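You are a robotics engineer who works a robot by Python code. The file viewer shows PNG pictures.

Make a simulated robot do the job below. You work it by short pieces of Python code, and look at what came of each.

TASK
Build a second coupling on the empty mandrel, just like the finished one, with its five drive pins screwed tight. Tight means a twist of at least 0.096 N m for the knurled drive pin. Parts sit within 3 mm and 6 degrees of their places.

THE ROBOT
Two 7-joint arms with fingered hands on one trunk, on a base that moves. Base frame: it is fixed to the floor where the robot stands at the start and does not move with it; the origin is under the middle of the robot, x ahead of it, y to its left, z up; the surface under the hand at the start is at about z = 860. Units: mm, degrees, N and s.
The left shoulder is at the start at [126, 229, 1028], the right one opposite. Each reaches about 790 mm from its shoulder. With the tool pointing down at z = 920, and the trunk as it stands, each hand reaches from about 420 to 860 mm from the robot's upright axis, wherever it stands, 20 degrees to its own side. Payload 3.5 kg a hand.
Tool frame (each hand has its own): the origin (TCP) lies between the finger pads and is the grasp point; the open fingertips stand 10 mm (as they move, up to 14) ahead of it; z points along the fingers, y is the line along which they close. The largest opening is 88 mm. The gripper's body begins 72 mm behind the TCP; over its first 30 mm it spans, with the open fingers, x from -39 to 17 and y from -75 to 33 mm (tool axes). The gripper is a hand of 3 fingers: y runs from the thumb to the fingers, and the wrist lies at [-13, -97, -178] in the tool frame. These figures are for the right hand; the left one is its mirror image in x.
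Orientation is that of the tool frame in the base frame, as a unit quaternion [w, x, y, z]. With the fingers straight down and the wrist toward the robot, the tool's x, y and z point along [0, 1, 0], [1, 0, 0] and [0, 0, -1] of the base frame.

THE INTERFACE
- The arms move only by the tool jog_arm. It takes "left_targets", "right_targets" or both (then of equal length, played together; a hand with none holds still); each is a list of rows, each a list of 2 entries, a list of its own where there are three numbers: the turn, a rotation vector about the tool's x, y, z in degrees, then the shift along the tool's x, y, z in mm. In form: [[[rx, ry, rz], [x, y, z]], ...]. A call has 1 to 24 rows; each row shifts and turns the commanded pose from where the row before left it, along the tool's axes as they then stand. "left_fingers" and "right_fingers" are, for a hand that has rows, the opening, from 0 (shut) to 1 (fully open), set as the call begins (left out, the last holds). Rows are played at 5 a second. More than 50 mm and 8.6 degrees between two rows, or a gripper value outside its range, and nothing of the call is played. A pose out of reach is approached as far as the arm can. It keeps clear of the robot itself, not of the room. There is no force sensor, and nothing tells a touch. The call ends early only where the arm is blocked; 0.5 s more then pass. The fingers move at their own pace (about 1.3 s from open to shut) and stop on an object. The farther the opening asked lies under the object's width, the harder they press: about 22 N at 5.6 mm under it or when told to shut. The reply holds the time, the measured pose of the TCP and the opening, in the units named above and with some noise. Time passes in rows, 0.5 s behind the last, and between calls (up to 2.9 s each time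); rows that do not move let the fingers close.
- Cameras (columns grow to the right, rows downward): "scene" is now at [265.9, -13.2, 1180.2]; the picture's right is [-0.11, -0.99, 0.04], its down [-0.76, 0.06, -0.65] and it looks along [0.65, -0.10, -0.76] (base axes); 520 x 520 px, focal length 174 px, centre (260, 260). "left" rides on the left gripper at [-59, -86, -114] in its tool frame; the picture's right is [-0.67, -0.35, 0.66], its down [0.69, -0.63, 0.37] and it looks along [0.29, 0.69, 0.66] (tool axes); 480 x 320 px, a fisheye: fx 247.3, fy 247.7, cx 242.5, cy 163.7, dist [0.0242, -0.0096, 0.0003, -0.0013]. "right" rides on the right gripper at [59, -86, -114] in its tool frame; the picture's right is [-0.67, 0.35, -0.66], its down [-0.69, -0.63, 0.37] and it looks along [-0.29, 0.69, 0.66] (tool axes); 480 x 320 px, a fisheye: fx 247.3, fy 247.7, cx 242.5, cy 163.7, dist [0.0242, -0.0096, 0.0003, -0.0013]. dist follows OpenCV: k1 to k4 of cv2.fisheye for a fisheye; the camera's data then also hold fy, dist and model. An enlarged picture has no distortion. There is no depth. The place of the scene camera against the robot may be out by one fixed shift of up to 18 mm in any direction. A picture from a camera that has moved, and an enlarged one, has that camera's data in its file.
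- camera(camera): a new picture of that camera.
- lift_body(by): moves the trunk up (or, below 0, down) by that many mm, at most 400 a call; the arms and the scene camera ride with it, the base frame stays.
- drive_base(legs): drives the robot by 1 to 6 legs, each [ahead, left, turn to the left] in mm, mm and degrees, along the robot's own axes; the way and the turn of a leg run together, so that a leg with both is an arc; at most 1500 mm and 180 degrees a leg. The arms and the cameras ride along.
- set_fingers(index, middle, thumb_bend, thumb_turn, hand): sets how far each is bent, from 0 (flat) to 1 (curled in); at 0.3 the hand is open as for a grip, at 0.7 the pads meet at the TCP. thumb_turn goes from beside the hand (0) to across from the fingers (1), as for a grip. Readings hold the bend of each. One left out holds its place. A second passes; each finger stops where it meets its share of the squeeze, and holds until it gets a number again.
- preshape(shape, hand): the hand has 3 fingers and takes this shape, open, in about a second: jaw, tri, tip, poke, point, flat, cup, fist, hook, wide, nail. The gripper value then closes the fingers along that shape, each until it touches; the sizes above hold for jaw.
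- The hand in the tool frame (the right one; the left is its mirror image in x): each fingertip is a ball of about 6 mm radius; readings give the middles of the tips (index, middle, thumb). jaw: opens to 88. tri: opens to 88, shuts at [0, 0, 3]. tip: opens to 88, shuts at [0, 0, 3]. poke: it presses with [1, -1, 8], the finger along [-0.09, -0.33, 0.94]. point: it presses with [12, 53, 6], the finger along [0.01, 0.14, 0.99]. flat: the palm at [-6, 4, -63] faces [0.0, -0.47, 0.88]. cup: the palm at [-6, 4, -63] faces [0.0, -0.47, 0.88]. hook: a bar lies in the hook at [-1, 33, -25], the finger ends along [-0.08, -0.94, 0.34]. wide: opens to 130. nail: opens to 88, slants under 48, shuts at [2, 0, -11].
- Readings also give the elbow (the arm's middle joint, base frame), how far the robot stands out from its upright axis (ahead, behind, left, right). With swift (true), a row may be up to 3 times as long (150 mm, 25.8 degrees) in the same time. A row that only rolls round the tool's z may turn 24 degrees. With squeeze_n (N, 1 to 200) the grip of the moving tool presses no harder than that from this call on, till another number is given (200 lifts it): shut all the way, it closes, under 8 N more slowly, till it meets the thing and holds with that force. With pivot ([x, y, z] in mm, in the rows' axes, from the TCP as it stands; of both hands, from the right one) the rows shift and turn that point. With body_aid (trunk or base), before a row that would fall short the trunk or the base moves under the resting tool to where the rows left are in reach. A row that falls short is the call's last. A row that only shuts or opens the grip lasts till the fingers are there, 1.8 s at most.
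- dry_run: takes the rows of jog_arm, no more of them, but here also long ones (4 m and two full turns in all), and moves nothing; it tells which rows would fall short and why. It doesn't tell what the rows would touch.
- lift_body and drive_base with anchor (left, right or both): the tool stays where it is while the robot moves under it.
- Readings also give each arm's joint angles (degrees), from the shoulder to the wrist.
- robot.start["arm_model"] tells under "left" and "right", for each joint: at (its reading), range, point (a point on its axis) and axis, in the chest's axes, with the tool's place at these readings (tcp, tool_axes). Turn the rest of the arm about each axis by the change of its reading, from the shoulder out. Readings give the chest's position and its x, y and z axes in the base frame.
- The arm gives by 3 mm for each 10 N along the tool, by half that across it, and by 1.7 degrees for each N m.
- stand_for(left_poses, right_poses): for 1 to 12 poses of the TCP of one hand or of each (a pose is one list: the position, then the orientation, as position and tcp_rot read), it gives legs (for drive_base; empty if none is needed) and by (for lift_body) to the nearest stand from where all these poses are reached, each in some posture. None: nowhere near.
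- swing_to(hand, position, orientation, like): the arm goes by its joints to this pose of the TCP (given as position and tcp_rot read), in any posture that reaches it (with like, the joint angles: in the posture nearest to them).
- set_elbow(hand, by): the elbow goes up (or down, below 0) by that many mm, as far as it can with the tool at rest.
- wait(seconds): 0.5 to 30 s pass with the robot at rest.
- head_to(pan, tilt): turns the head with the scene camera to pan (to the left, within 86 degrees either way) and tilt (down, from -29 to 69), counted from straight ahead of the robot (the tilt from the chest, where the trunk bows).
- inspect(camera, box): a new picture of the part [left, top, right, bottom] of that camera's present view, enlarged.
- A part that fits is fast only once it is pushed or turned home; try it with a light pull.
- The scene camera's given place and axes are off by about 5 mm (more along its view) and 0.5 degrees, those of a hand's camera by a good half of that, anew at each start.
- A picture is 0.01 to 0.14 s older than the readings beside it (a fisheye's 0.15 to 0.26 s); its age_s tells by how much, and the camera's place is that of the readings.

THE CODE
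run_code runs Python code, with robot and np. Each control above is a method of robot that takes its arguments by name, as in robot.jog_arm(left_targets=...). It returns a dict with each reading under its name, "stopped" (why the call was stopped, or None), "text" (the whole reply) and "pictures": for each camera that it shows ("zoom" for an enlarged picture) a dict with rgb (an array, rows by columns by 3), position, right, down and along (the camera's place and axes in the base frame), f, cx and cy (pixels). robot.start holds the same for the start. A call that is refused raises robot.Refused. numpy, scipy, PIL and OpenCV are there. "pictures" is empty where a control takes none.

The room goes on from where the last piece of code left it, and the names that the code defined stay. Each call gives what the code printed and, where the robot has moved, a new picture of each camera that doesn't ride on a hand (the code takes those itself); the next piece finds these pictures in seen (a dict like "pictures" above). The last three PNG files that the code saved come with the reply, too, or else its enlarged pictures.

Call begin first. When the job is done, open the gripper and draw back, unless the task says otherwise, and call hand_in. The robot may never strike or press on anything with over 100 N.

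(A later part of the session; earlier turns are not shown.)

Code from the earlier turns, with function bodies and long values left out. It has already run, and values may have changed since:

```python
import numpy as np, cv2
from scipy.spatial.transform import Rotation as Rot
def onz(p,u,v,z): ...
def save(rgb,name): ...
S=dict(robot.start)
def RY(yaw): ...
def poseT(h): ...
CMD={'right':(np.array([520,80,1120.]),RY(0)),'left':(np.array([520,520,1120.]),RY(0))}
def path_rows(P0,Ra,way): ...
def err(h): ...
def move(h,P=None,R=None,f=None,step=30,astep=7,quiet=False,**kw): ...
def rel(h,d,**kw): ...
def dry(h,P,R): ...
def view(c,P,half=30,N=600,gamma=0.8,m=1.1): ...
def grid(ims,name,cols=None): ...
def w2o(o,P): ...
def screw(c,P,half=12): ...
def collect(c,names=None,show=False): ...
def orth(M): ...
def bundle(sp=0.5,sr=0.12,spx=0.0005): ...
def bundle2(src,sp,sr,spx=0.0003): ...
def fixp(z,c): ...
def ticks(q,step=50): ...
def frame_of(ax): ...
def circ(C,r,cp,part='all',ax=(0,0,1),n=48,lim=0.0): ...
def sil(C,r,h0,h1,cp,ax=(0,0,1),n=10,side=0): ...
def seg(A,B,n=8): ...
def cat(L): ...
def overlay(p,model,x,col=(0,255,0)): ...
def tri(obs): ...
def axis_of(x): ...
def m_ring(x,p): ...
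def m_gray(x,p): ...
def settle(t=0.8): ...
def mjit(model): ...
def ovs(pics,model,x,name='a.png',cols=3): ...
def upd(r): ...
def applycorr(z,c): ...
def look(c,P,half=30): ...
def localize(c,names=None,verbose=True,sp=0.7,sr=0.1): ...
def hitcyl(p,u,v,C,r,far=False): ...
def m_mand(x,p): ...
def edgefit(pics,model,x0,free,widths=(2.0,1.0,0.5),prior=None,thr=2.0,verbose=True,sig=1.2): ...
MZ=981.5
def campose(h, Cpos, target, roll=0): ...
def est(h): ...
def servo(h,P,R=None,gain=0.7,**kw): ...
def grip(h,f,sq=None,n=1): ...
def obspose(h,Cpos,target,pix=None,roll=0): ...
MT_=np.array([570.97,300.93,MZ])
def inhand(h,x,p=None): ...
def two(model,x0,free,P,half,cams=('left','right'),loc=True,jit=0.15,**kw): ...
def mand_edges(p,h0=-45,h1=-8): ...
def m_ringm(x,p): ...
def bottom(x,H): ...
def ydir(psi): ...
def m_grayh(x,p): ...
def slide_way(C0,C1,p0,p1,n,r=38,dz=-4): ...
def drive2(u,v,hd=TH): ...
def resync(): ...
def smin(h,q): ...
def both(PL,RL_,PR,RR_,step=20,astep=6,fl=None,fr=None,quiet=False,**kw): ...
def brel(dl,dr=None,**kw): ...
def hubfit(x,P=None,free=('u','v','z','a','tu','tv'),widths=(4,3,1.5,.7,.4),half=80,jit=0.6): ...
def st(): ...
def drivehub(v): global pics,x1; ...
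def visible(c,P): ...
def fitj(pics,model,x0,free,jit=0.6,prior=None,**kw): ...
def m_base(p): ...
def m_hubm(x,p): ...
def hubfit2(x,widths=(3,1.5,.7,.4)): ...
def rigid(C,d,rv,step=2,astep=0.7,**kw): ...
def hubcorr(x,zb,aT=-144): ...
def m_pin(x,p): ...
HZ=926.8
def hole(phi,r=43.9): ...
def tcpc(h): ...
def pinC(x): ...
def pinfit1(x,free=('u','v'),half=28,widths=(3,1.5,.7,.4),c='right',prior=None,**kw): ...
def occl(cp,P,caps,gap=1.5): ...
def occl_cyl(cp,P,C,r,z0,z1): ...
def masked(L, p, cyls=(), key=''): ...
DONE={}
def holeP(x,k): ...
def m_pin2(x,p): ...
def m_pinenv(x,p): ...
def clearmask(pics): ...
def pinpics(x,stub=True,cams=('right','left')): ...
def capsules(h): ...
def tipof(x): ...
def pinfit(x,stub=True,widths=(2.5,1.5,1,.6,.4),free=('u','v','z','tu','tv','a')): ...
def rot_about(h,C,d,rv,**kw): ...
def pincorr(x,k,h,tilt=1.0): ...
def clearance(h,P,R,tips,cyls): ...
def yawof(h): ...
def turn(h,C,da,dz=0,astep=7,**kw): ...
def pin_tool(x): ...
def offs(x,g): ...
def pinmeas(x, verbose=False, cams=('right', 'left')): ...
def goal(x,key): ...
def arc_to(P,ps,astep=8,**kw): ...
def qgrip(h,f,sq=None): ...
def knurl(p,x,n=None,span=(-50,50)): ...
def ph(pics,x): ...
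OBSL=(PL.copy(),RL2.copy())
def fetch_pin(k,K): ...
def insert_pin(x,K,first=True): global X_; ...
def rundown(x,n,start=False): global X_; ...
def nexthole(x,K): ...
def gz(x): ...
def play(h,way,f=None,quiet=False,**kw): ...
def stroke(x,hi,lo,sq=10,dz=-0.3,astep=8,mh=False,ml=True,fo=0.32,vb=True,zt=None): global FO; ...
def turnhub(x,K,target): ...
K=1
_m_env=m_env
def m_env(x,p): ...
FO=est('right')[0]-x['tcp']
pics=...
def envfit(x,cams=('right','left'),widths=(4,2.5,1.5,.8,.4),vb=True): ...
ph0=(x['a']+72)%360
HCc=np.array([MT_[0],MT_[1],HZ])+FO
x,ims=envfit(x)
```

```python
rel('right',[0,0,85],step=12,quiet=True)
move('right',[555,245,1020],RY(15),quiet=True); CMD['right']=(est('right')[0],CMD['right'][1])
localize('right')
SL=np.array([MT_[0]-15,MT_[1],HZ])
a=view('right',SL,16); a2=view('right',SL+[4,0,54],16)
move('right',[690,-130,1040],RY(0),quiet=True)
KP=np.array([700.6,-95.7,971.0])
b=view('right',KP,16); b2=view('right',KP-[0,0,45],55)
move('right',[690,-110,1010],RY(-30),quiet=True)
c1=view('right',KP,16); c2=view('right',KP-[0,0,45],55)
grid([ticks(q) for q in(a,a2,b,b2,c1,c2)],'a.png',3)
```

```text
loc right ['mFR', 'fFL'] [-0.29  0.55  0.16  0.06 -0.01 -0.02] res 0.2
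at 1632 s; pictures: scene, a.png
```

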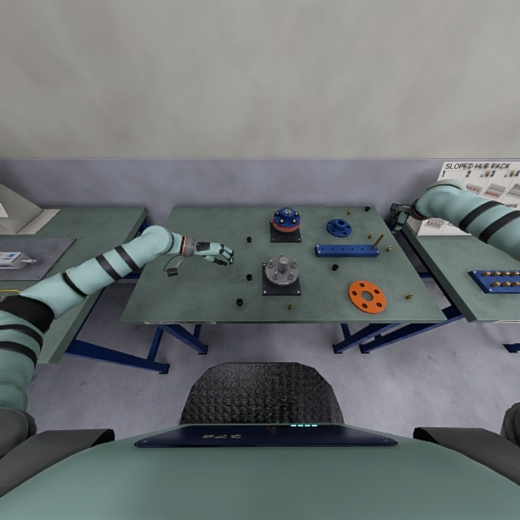

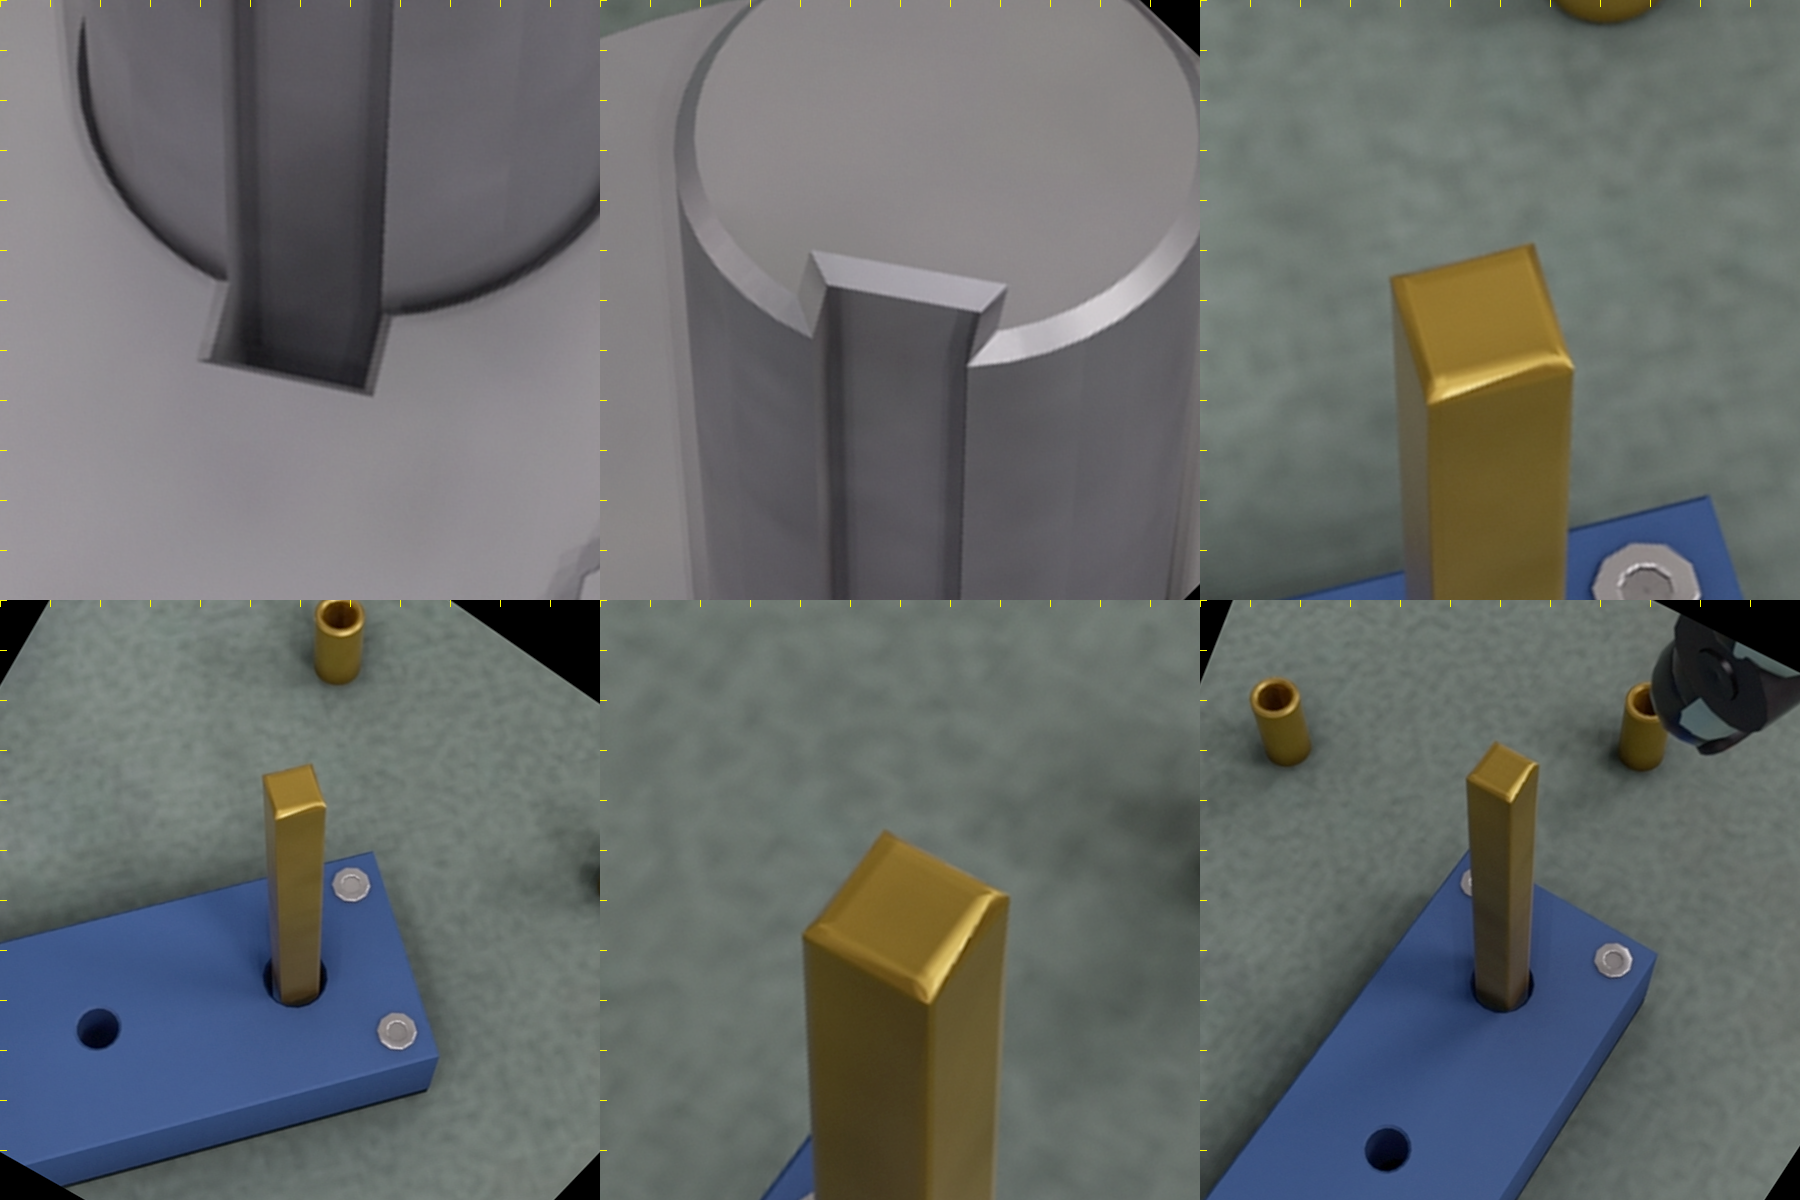

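```python
for n,(u,v) in dict(outL=(199,359),outR=(374,396),inL=(213,361),inR=(367,389)).items(): print(n,onz(a,u,v,HZ+0.3)-MT_)
for n,(u,v,z) in dict(bL=(212,250,MZ),bR=(408,284,MZ),bL2=(228,284,MZ-1.2),bR2=(381,312,MZ-1.2),mL=(210,337,MZ-1.2),mR=(369,366,MZ-1.2)).items(): print(n,onz(a2,u,v,z)-MT_)
cs=[tri([(b,*p),(c1,*q)]) for p,q in(((190,277),(284,230)),((334,243),(409,298)),((375,370),(333,404)),((229,404),(204,335)))]
for q in cs: print(q)
Q=np.array([q[0] for q in cs]); print(Q.mean(0),[np.linalg.norm(Q[i]-Q[(i+1)%4]).round(2) for i in range(4)])
print(tri([(b2,397,431),(c2,413,360)]))
```

```text
outL [-19.75   4.4  -54.4 ]
outR [-19.82  -5.09 -54.4 ]
inL [-19.7    3.65 -54.4 ]
inR [-19.5   -4.64 -54.4 ]
bL [-9.27  5.21  0.  ]
bR [-9.24 -5.5   0.  ]
bL2 [-10.44   4.08  -1.2 ]
bR2 [-10.5   -4.32  -1.2 ]
mL [-14.03   4.23  -1.2 ]
mR [-14.06  -4.4   -1.2 ]
(array([696.3 , -89.06, 987.3 ]), np.float64(1.4073951669576243))
(array([695.35, -95.49, 980.68]), np.float64(2.859717966209762))
(array([ 702.07, -100.32,  954.83]), np.float64(1.3524641241898148))
(array([702.11, -92.19, 965.45]), np.float64(3.5296490939216634))
[698.96 -94.26 972.06] [np.float64(9.28), np.float64(27.14), np.float64(13.38), np.float64(22.82)]
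(array([ 682.2 , -111.12,  891.5 ]), np.float64(0.2713011877343585))
at 1632 s; pictures: none, as the robot has not moved
```

```python
cs=[tri([(b,*p),(c1,*q)]) for p,q in(((190,277),(204,335)),((334,243),(284,230)),((375,370),(409,298)),((229,404),(331,404)))]
for q in cs: print(q)
Q=np.array([q[0] for q in cs]); print(Q.mean(0),[np.linalg.norm(Q[i]-Q[(i+1)%4]).round(2) for i in range(4)])
KL=108.0
def keyframe(x):
    e1,e2,ax=frame_of(axis_of(x)); a=np.radians(x['ka']); return np.cos(a)*e1+np.sin(a)*e2,-np.sin(a)*e1+np.cos(a)*e2,ax
def m_key(x,p):
    # C is the middle of the top face
    cp=p['position']; C=pinC(x); e1,e2,ax=keyframe(x); w=x['w']/2; L=[]
    cor=[C+w*(s*e1+t*e2) for s,t in((1,1),(-1,1),(-1,-1),(1,-1))]; nr=[e2,-e1,-e2,e1]
    h0,h1=p.get('hr',(3,80))
    vis=[(cp-cor[i])@nr[i]>0 for i in range(4)]
    for i in range(4):
        A,B=cor[i],cor[(i+1)%4]
        P,T,m=seg(A-ax*h0,A-ax*h1,24); L.append((P,T,m&(vis[i]!=vis[i-1])))
        P,T,m=seg(A-ax*0.3,B-ax*0.3,6); L.append((P,T,m&(not vis[i])&p.get('top',True)))
        P,T,m=seg(A-ax*x['KL'],B-ax*x['KL'],6); L.append((P,T,m&vis[i]&p.get('bot',False)))
    return L
b['hr']=c1['hr']=(2,25); b2['hr']=c2['hr']=(3,75)
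b['grp']=b2['grp']='A'; c1['grp']=c2['grp']='B'
C=Q.mean(0)
xk=fitj([b,b2,c1,c2],m_key,dict(u=C[0],v=C[1],z=C[2]+.3,ka=0,w=8,tu=0,tv=0,KL=108),['u','v','z','ka','w','tu','tv'],widths=(2,1,.6,.4))
ovs([b2,c2],m_key,xk,cols=2)
```

```text
(array([703.  , -90.31, 972.29]), np.float64(0.18396231136602875))
(array([703.19, -98.31, 971.99]), np.float64(0.2238759495237494))
(array([695.32, -98.38, 971.84]), np.float64(0.21298164766433234))
(array([695.12, -90.39, 972.31]), np.float64(0.17303872272996557))
[699.16 -94.35 972.1 ] [np.float64(8.01), np.float64(7.87), np.float64(8.0), np.float64(7.87)]
{'u': 699.39, 'v': -94.43, 'z': 972.05, 'ka': 1.41, 'w': 7.76, 'tu': 0.27, 'tv': -0.01} med 0.049 [60, 59, 59, 52] off [[-0.2, 0.1, -0.0], [0.2, -0.1, 0.0]]
at 1632 s; pictures: a.png
```

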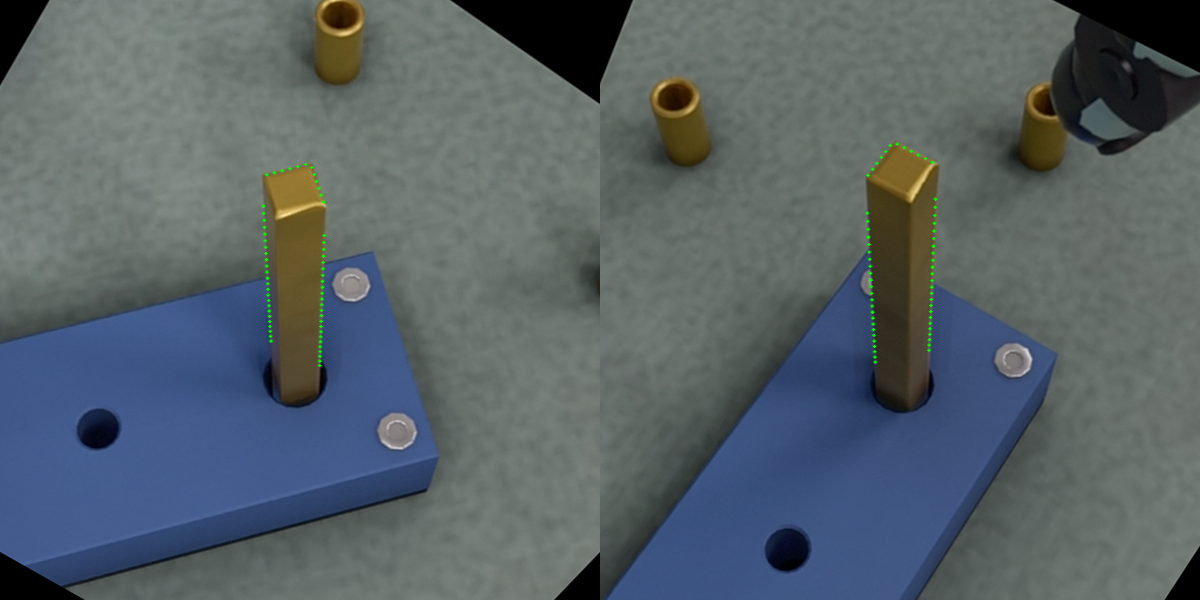

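```python
KP=pinC(xk); xk['w']=7.85
move('right',KP+[0,0,60],RY(1),quiet=True)
upd(robot.preshape(shape='tip',hand='right'))
move('right',KP+[0,0,18],f=0.3,step=10,quiet=True)
def keypics(x,cams,parts=((3,45),(45,104))):
    pics=[]; caps=capsules_tip('right')
    e1,e2,ax=keyframe(x)
    for c in cams:
        for h0,h1 in parts:
            q=view(c,pinC(x)-ax*(h0+h1)/2,(h1-h0)/2+14); q.update(hr=(h0,h1),grp=c,caps=caps,top=h0<5,bot=h1>100); pics.append(q)
    return pics
def capsules_tip(h):
    sv=S[h+'_fingertips']; t=np.array(sv,float); S[h+'_fingertips']=[t[0],t[0],t[2]]; c=capsules(h); S[h+'_fingertips']=sv; return c
def m_keym(x,p): return masked(m_key(x,p),p,[],'key')
pics=keypics(xk,['right'],((3,40),(30,75)))
xk=fitj(pics,m_keym,xk,['u','v','z','ka'],jit=0.01,widths=(4,2,1,.6,.4),prior=dict(z=(972,0.7)))
KP=pinC(xk); rel('right',KP+[0,0,-5]-tcpc('right'),step=5)
pics=keypics(xk,['right'],((3,40),(30,75)))
xk=fitj(pics,m_keym,xk,['u','v','z','ka'],jit=0.01,widths=(3,2,1,.6,.4),prior=dict(z=(972,0.7)))
print(CMD['right'][1].T@(pinC(xk)-tcpc('right')),S['right_fingertips'])
ovs(pics,m_keym,xk,cols=2)
```

```text
Traceback (most recent call last):
  File "code111", line 5, in <module>
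    move('right',KP+[0,0,18],f=0.3,step=10,quiet=True)
    ~~~~^^^^^^^^^^^^^^^^^^^^^^^^^^^^^^^^^^^^^^^^^^^^^^
  File "code12", line 31, in move
    return play(h,interp(*CMD[h],P,R,step,astep),f,quiet,**kw)
  File "code96", line 15, in play
    CMD[h]=poseT(h); raise RuntimeError('move off: %s %s %s'%(r['stopped'],e,odd))
                     ^^^^^^^^^^^^^^^^^^^^^^^^^^^^^^^^^^^^^^^^^^^^^^^^^^^^^^^^^^^^^
RuntimeError: move off: None (array([4.7 , 2.6 , 3.15]), array([-0.35, -0.32,  0.77])) []
at 1637 s; pictures: scene
```

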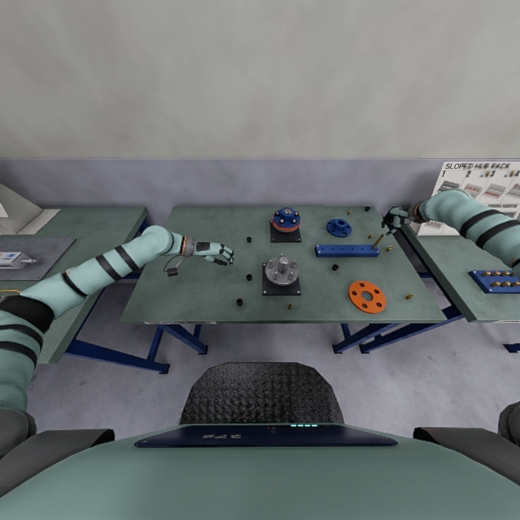

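```python
def play(h,way,f=None,quiet=False,**kw):
    r=None
    for i in range(0,len(way),24):
        w=way[i:i+24]
        a={h+'_targets':path_rows(*CMD[h],w)}
        if f is not None: a[h+'_fingers']=float(f)
        r=upd(robot.jog_arm(**a,**kw))
        CMD[h]=(w[-1][0].copy(),w[-1][1].copy())
        e=err(h); odd=[l for l in r['text'].split('\n') if l.split(':')[0] not in r and 'joints allow' not in l]
        if odd: print('NOTE',odd)
        if r['stopped'] or np.linalg.norm(e[0])>8 or np.linalg.norm(e[1])>1.5:
            settle(); e=err(h)
            if r['stopped'] or np.linalg.norm(e[0])>12 or np.linalg.norm(e[1])>2.5:
                CMD[h]=poseT(h); raise RuntimeError('move off: %s %s %s'%(r['stopped'],e,odd))
    if not quiet:
        e=err(h); print(h,'at',poseT(h)[0],'err',e[0],e[1],'w',r[h+'_gripper_width'])
    return r
def sync(h):
    P,R=est(h); a=np.linalg.norm(Rot.from_matrix(R@CMD[h][1].T).as_rotvec(degrees=True))
    CMD[h]=(P if np.linalg.norm(P-CMD[h][0])>1.5 else CMD[h][0], R if a>0.7 else CMD[h][1])
def go(h,P=None,R=None,f=None,step=25,astep=7,**kw):
    P=CMD[h][0].copy() if P is None else np.array(P,float); R=CMD[h][1] if R is None else R
    sync(h); move(h,P,R,f,step,astep,quiet=True,**kw); sync(h)
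    if np.linalg.norm(CMD[h][0]-P)>2.5 or CMD[h][1] is not R and np.linalg.norm(Rot.from_matrix(R@CMD[h][1].T).as_rotvec(degrees=True))>0.5:
        move(h,P,R,step=8,quiet=True); settle()
go('right',KP+[0,0,18],RY(1),f=0.3)
def keypics(x,cams,parts=((3,45),(45,104))):
    pics=[]; caps=capsules_tip('right')
    e1,e2,ax=keyframe(x)
    for c in cams:
        for h0,h1 in parts:
            q=view(c,pinC(x)-ax*(h0+h1)/2,(h1-h0)/2+14); q.update(hr=(h0,h1),grp=c,caps=caps,top=h0<5,bot=h1>100); pics.append(q)
    return pics
def capsules_tip(h):
    sv=S[h+'_fingertips']; t=np.array(sv,float); S[h+'_fingertips']=[t[0],t[0],t[2]]; c=capsules(h); S[h+'_fingertips']=sv; return c
def m_keym(x,p): return masked(m_key(x,p),p,[],'key')
pics=keypics(xk,['right'],((3,40),(30,75)))
xk=fitj(pics,m_keym,xk,['u','v','z','ka'],jit=0.01,widths=(4,2,1,.6,.4),prior=dict(z=(972,0.7)))
KP=pinC(xk); rel('right',KP+[0,0,-5]-tcpc('right'),step=5)
pics=keypics(xk,['right'],((3,40),(30,75)))
xk=fitj(pics,m_keym,xk,['u','v','z','ka'],jit=0.01,widths=(3,2,1,.6,.4),prior=dict(z=(972,0.7)))
print(CMD['right'][1].T@(pinC(xk)-tcpc('right')),S['right_fingertips'])
ovs(pics,m_keym,xk,cols=2)
```

```text
{'u': 698.86, 'v': -94.02, 'z': 971.8, 'ka': -3.61} med 0.05 [52, 48] off [[0.0, -0.0, -0.0]]
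right at [698.99 -92.56 967.3 ] err [ 0.23  0.48 -0.27] [0.13 0.19 0.2 ] w 26.0
{'u': 699.4, 'v': -95.19, 'z': 971.93, 'ka': -0.75} med 0.056 [37, 46] off [[-0.0, 0.0, -0.0]]
[-1.22  1.99 -3.95] [[-0.1, 18.4, 3.7], [-6.7, -2.7, -39.8], [0.4, -19.5, 3.0]]
at 1640 s; pictures: scene, a.png
```

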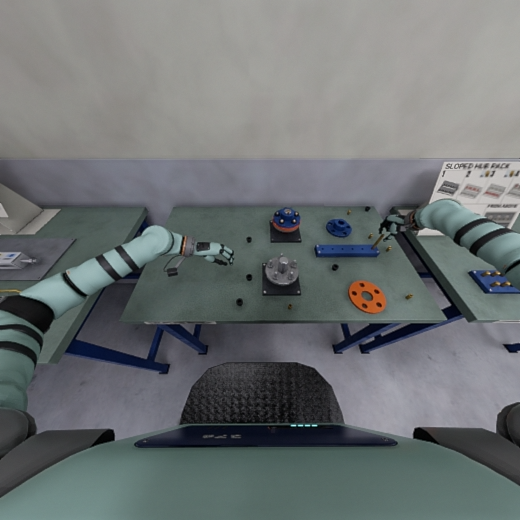

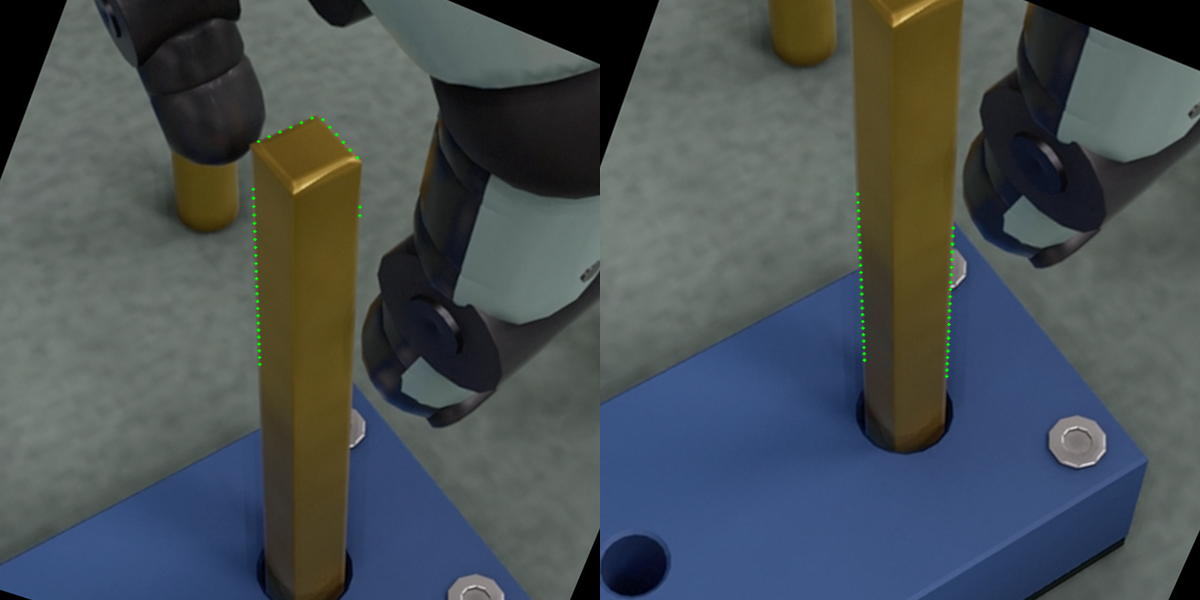

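```python
def keytool(x): return CMD['right'][1].T@(pinC(x)+offs(x,'right')-tcpc('right'))
def keyfit1(x,free=('u','v','z','ka','tu','tv'),parts=((3,40),(30,75))):
    pics=keypics(x,['right'],parts)
    x=fitj(pics,m_keym,x,list(free),jit=0.01,widths=(3,2,1,.6,.4),prior=dict(z=(x['z'],1.0),tu=(x['tu'],2),tv=(x['tv'],2),ka=(x['ka'],4)))
    print('key in tool',keytool(x),S['right_gripper_width'],S['right_fingertips'][0],S['right_fingertips'][2]); return x,pics
for it in range(3):
    e=keytool(xk)-[0,-0.5,-5]
    if abs(e[0])<0.6 and abs(e[1])<1.2: break
    rel('right',0.8*CMD['right'][1]@e,quiet=True); xk,pics=keyfit1(xk,('u','v','z'))
grip('right',0,8)
xk,pics=keyfit1(xk)
rel('right',[0,0,10],step=2,quiet=True)
xk,pics=keyfit1(dict(xk,z=xk['z']+10)); settle(6); xk,pics=keyfit1(xk)
ovs(pics,m_keym,xk,cols=2)
```

```text
{'u': 701.21, 'v': -95.39, 'z': 971.52} med 0.048 [32, 45] off [[-0.0, 0.0, -0.0]]
key in tool [-0.93  0.41 -4.94] 26.0 [-0.1, 18.4, 3.7] [0.4, -19.5, 3.0]
{'u': 700.4, 'v': -93.96, 'z': 970.6} med 0.046 [41, 46] off [[-0.0, 0.0, -0.0]]
key in tool [-0.03 -0.37 -4.92] 26.0 [-0.1, 18.4, 3.7] [0.4, -19.5, 3.0]
grip right 0 w 5.6 [[2.4, 7.2, 2.9], [-6.2, -3.4, -47.5], [0.3, -7.9, 2.1]] 
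{'u': 701.05, 'v': -93.75, 'z': 970.75, 'ka': 0.78, 'tu': 1.97, 'tv': -0.59} med 0.067 [35, 48] off [[-0.0, 0.0, 0.0]]
key in tool [ 0.23  0.15 -5.27] 5.6 [2.4, 7.2, 2.9] [0.3, -7.9, 2.1]
{'u': 703.32, 'v': -94.38, 'z': 980.57, 'ka': -0.31, 'tu': 2.84, 'tv': -1.01} med 0.081 [31, 48] off [[-0.0, 0.0, -0.0]]
key in tool [-0.01  1.6  -3.99] 4.8 [1.6, 8.1, 3.1] [2.3, -8.0, 2.6]
{'u': 703.39, 'v': -94.31, 'z': 980.46, 'ka': -2.0, 'tu': 3.7, 'tv': -1.42} med 0.06 [33, 48] off [[-0.0, 0.0, -0.0]]
key in tool [ 0.06  1.66 -3.88] 4.8 [1.6, 8.1, 3.1] [2.3, -8.0, 2.6]
at 1653 s; pictures: scene, a.png
```

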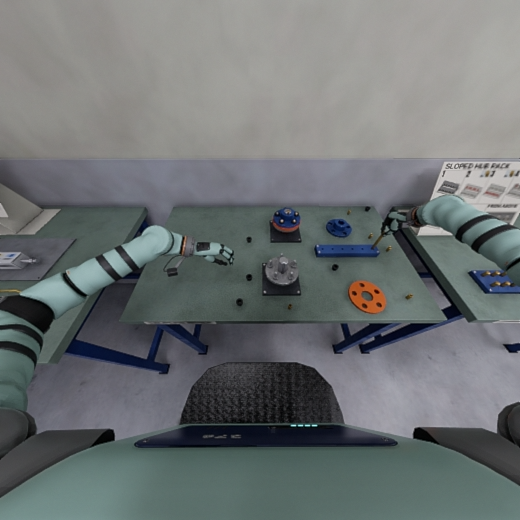

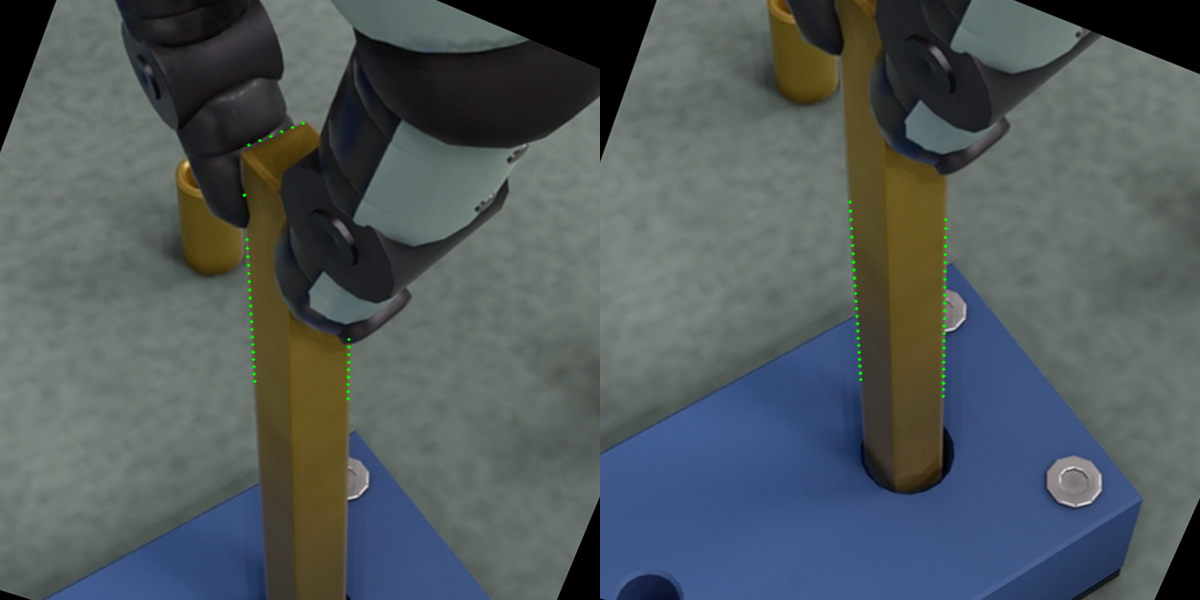

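```python
rel('right',[-1,0,-8.5],step=2,quiet=True)
grip('right',0.3)
xk,pics=keyfit1(dict(xk,u=700.4,v=-94,z=971,tu=0,tv=0))
for it in range(4):
    e=keytool(xk)-[1.0,0,-7]
    if abs(e[0])<0.5 and abs(e[1])<1.2 and abs(e[2])<1: break
    rel('right',0.8*CMD['right'][1]@e,quiet=True); xk,pics=keyfit1(xk,('u','v','z'))
grip('right',0,8)
xk,pics=keyfit1(xk)
rel('right',[0,0,10],step=2,quiet=True)
xk,pics=keyfit1(dict(xk,z=xk['z']+10)); settle(10); xk,pics=keyfit1(xk)
ovs(pics,m_keym,xk,cols=2)
```

```text
grip right 0.3 w 25.4 [[0.5, 18.7, 3.2], [-6.6, -2.5, -40.7], [0.1, -20.1, 3.1]] 
{'u': 699.2, 'v': -95.04, 'z': 970.59, 'ka': -0.9, 'tu': 0.68, 'tv': -0.11} med 0.057 [43, 47] off [[-0.0, 0.0, -0.0]]
key in tool [-0.02 -0.83 -3.51] 25.4 [0.5, 18.7, 3.2] [0.1, -20.1, 3.1]
{'u': 699.78, 'v': -93.92, 'z': 971.55} med 0.059 [58, 48] off [[-0.0, 0.0, 0.0]]
key in tool [ 1.07  1.07 -5.97] 25.4 [0.5, 18.7, 3.2] [0.1, -20.1, 3.1]
{'u': 699.84, 'v': -95.3, 'z': 971.14} med 0.071 [36, 48] off [[-0.0, 0.0, -0.0]]
key in tool [ 1.19 -0.78 -6.66] 25.4 [0.5, 18.7, 3.2] [0.1, -20.1, 3.1]
grip right 0 w 4.1 [[3.5, 6.0, 3.4], [-6.8, -1.9, -48.2], [-0.4, -8.6, 1.9]] 
{'u': 699.11, 'v': -94.84, 'z': 971.07, 'ka': -0.24, 'tu': 1.5, 'tv': -0.44} med 0.049 [31, 48] off [[-0.0, 0.0, -0.0]]
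key in tool [ 1.75 -1.55 -6.79] 4.1 [3.5, 6.0, 3.4] [-0.4, -8.6, 1.9]
{'u': 698.97, 'v': -94.65, 'z': 980.21, 'ka': -1.52, 'tu': 0.27, 'tv': -0.64} med 0.059 [38, 46] off [[-0.0, 0.0, -0.0]]
key in tool [ 1.43 -1.37 -6.73] 2.2 [0.6, 7.4, 4.0] [0.7, -8.2, 3.6]
{'u': 699.22, 'v': -95.15, 'z': 979.64, 'ka': -0.92, 'tu': 0.57, 'tv': -0.96} med 0.056 [37, 48] off [[-0.0, 0.0, -0.0]]
key in tool [ 0.92 -1.13 -6.16] 2.3 [1.3, 6.5, 3.7] [0.6, -9.1, 3.5]
at 1674 s; pictures: scene, a.png
```

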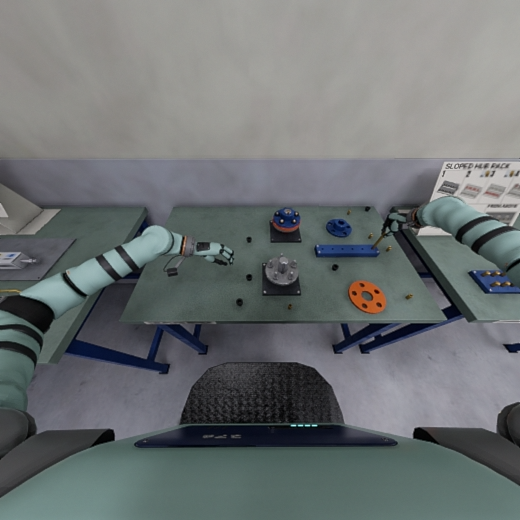

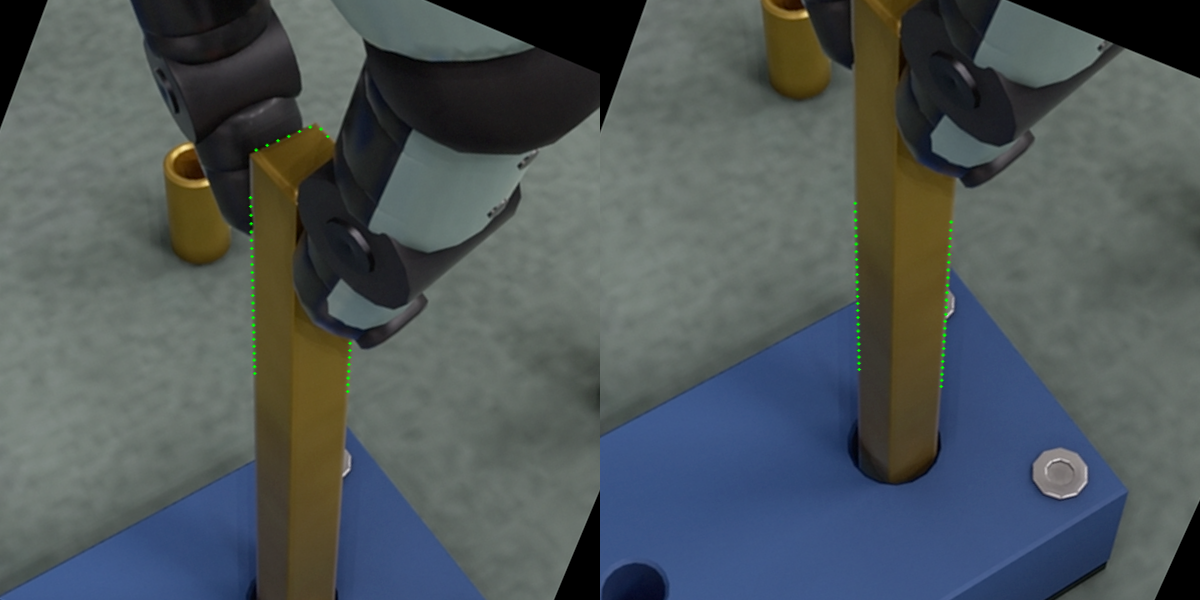

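```python
kt=keytool(xk); SLOT=np.array([MT_[0]-14.75,MT_[1]-0.1,0])
PL,RL3,a_=obspose('left',np.array([505,510,1050.]),np.array([556,301,985.])); print(PL,a_)
rel('right',[0,0,22],step=4,quiet=True)
rel('right',[0,0,110],step=15,quiet=True)
Rk=RY(90+1.0)
T_=SLOT+[0,0,MZ+12+108]-Rk@kt
print(dry('right',T_,Rk)[:200])
both(PL,RL3,T_,Rk,step=15,astep=5)
settle(); C=tcpc('right')+poseT('right')[1]@kt
xk=dict(xk,u=C[0],v=C[1],z=C[2],tu=0,tv=0,ka=0)
def m_keyenv(x,p):
    if p.get('what')=='env':
        cp=p['position']; L=[sil(MT_,15.05,-45,-3,cp,n=20),circ(MT_,13.9,cp,'far',n=48,lim=0.3)]
        for k in range(5):
            C=holeP({'a':0.1},k)+[0,0,0.8]; L+=[sil(C,4.0,19,33,cp,n=8),circ(C+[0,0,35.1],3.4,cp,'far',n=20,lim=0.3)]
        L=masked(L[:2],p,[(pinC(x),7,x['z']-110,x['z'])],'e1')+masked(L[2:],p,[(MT_,16,HZ,MZ+1),(pinC(x),7,x['z']-110,x['z'])],'e2')
        return L
    return masked(m_key(x,p),p,[(MT_,10.3,HZ,MZ)],'key')
def keyfit2(x,widths=(6,4,2.5,1.5,.8,.4),h1=104,free=('u','v','z','ka','tu','tv')):
    pics=keypics(x,['right','left'],((3,45),(45,h1))); caps=capsules_tip('right')+capsules('left')
    for c in('right','left'):
        q=view(c,[MT_[0],MT_[1],960],62); q.update(what='env',grp=c,caps=caps); pics.append(q)
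    x=fitj(pics,m_keyenv,x,list(free),jit=0.8,widths=widths)
    print('bottom',pinC(x)-108*axis_of(x)-SLOT,S['right_fingertips'][0],S['right_fingertips'][2]); return x,pics
xk,pics=keyfit2(xk)
ovs(pics,m_keyenv,xk,cols=3)
```

```text
[589.2  395.89 988.65] [-78.16  27.53]
every row is in reach
right fingertips at the last pose, as now bent (base frame): [[632.0, 69.0, 1093.0], [636.0, 58.0, 1146.0], [627.0, 54.0, 1095.0]]
L [590.55 398.16 987.4 ] [ 1.35  2.27 -1.25] R [ 555.89  303.86 1096.7 ] [-1.24  1.88  1.36]
{'u': 555.37, 'v': 302.18, 'z': 1103.89, 'ka': 3.63, 'tu': -0.47, 'tv': 2.09} med 0.083 [36, 56, 36, 59, 95, 111] off [[1.3, 0.5, -0.4], [1.4, -0.5, 0.6]]
bottom [  0.04  -2.58 995.97] [1.3, 6.5, 3.7] [-1.0, -9.5, 1.6]
at 1686 s; pictures: scene, a.png
```

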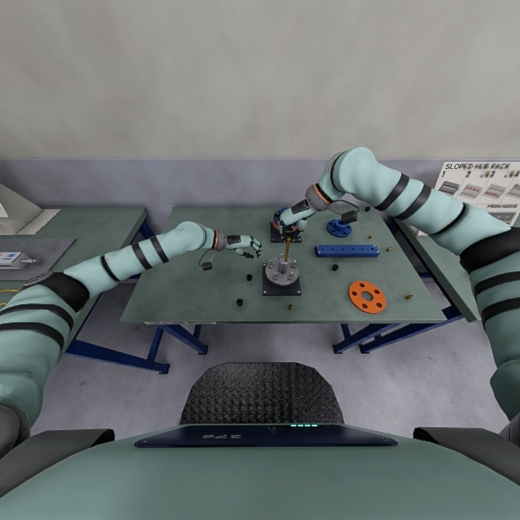

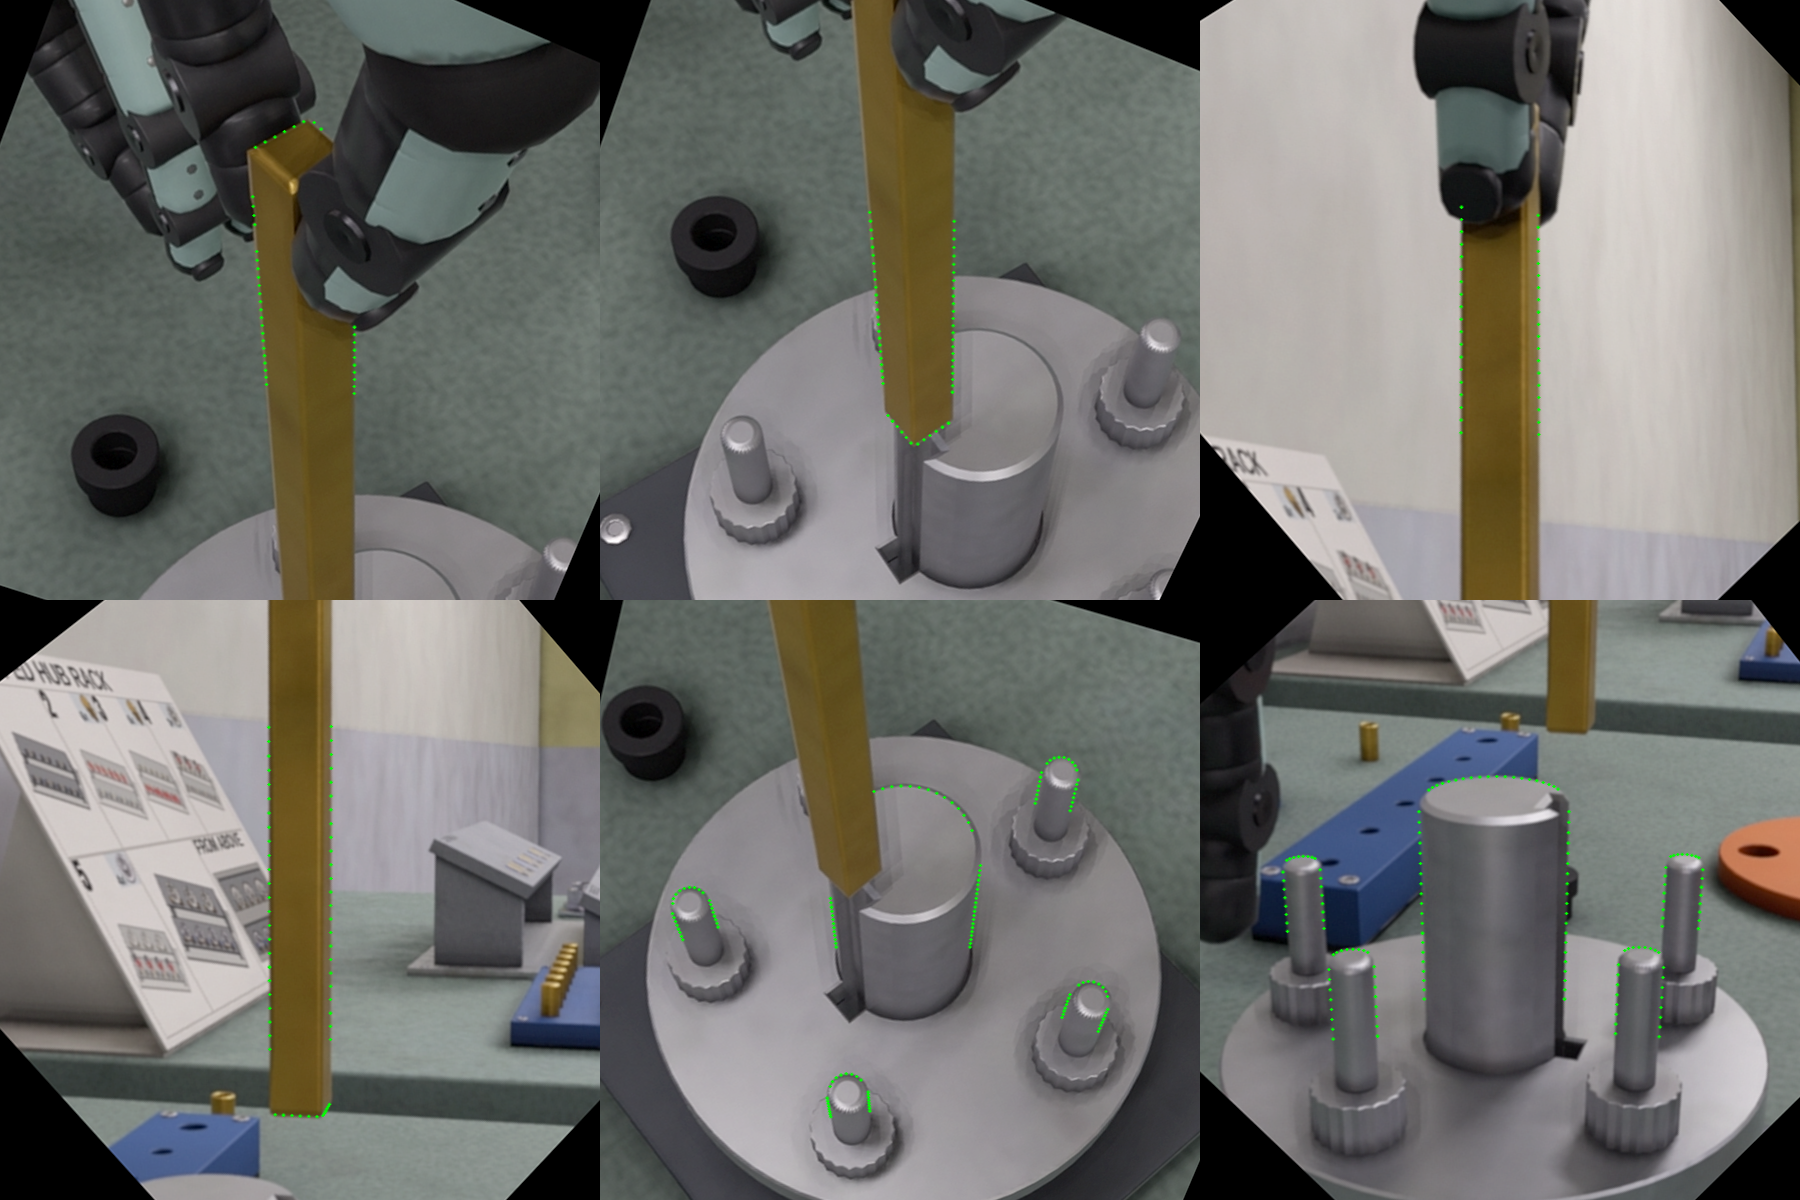

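```python
def keycorr(x,zb,g=1.0,gt=1.0,du=0.0):
    B=pinC(x)-108*axis_of(x); d=np.r_[g*(SLOT[:2]+[du,0]-B[:2]),zb-B[2]]
    rot_about('right',B,d,gt*np.array([x['tv'],-x['tu'],-x['ka']]),step=3,astep=1,quiet=True)
    y=dict(x,tu=x['tu']*(1-gt),tv=x['tv']*(1-gt),ka=x['ka']*(1-gt)); C=B+d+108*axis_of(y)
    return dict(y,u=C[0],v=C[1],z=C[2])
xk=keycorr(xk,MZ+3,du=-0.3)
for it in range(4):
    xk,pics=keyfit2(xk,widths=(3,2,1,.6,.4)); e=pinC(xk)-108*axis_of(xk)-SLOT
    if abs(e[1])<0.55 and -1.2<e[0]<0.5 and abs(xk['ka'])<2.5: break
    xk=keycorr(xk,MZ+2.5,0.7,0.5 if max(abs(xk['tu']),abs(xk['tv']),abs(xk['ka'])/2)>0.8 else 0,du=-0.3)
assert abs(e[1])<0.9
dz=e[2]-MZ+6
rel('right',[0,0,-dz],step=1.2,quiet=True)
xk,pics=keyfit2(dict(xk,z=xk['z']-dz),widths=(4,2,1,.6,.4)); print(keytool(xk))
ovs([pics[1],pics[3]],m_keyenv,xk,cols=2)
```

```text
{'u': 556.08, 'v': 301.17, 'z': 1091.96, 'ka': -0.01, 'tu': -0.07, 'tv': 0.32} med 0.08 [38, 57, 41, 55, 91, 107] off [[2.0, 0.9, 0.0], [1.5, -0.6, 0.6]]
bottom [ -0.    -0.26 983.96] [1.3, 6.5, 3.7] [-1.0, -9.5, 1.6]
{'u': 556.24, 'v': 301.21, 'z': 1083.23, 'ka': 0.21, 'tu': 0.07, 'tv': 0.22} med 0.069 [38, 54, 35, 57, 90, 106] off [[1.3, 0.7, -1.1], [1.5, -0.6, 0.6]]
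bottom [ -0.11  -0.03 975.24] [1.3, 6.5, 3.7] [-1.0, -9.5, 1.6]
[ 0.69 -1.09 -6.74]
at 1690 s; pictures: scene, a.png
```

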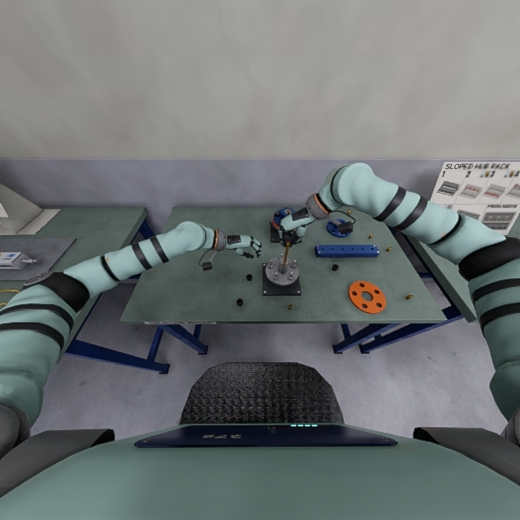

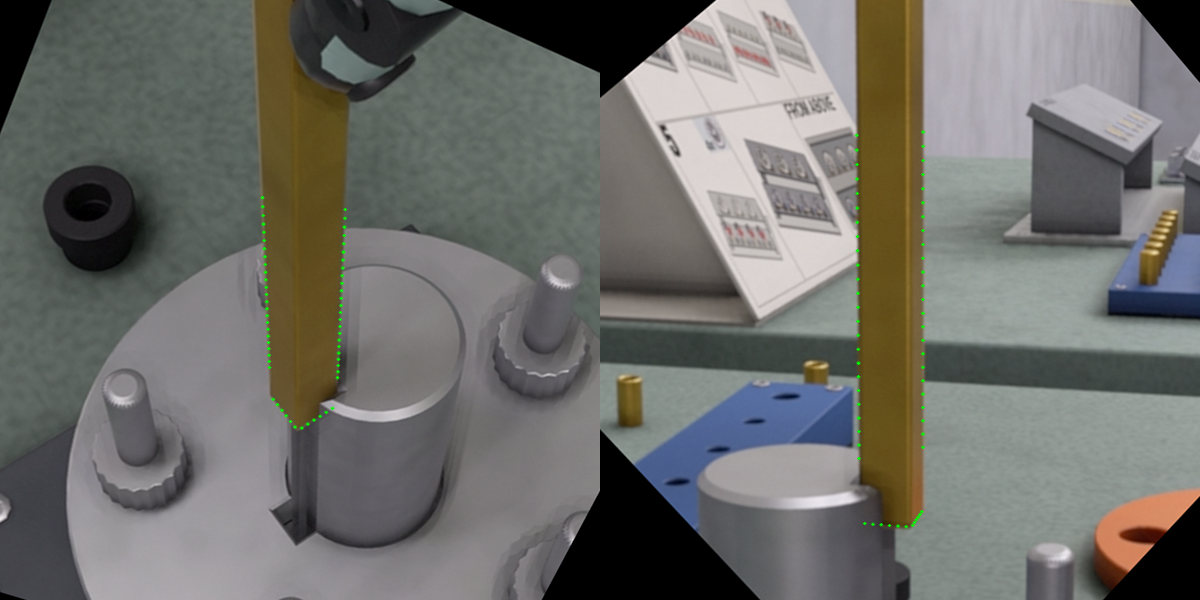

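```python
rel('right',[0.4,0,-45],step=3,quiet=True)
xk,pics=keyfit2(dict(xk,z=xk['z']-45),widths=(4,2,1,.6,.4)); print(keytool(xk)); e=pinC(xk)-108*axis_of(xk)-SLOT
assert abs(e[0])<0.8 and abs(e[1])<0.6 and abs(xk['tu'])<1.5
dz=e[2]-HZ+6
rel('right',[0,0,-dz],step=1.2,quiet=True)
xk,pics=keyfit2(dict(xk,z=xk['z']-dz),widths=(4,2,1,.6,.4),h1=95); print(keytool(xk))
ovs([pics[0],pics[1],pics[3]],m_keyenv,xk,cols=3)
```

```text
{'u': 554.98, 'v': 301.4, 'z': 1038.4, 'ka': 0.28, 'tu': -0.19, 'tv': 0.36} med 0.083 [33, 41, 35, 36, 80, 88] off [[0.5, 0.6, -0.3], [1.5, -0.6, 0.6]]
bottom [ -0.89  -0.11 930.4 ] [1.3, 6.5, 3.7] [-1.0, -9.5, 1.6]
[ 0.9  -1.26 -6.9 ]
Traceback (most recent call last):
  File "code117", line 4, in <module>
    assert abs(e[0])<0.8 and abs(e[1])<0.6 and abs(xk['tu'])<1.5
           ^^^^^^^^^^^^^^^^^^^^^^^^^^^^^^^^^^^^^^^^^^^^^^^^^^^^^
AssertionError
at 1695 s; pictures: scene, 2419_zoom.png, 2420_zoom.png, 2421_zoom.png
```

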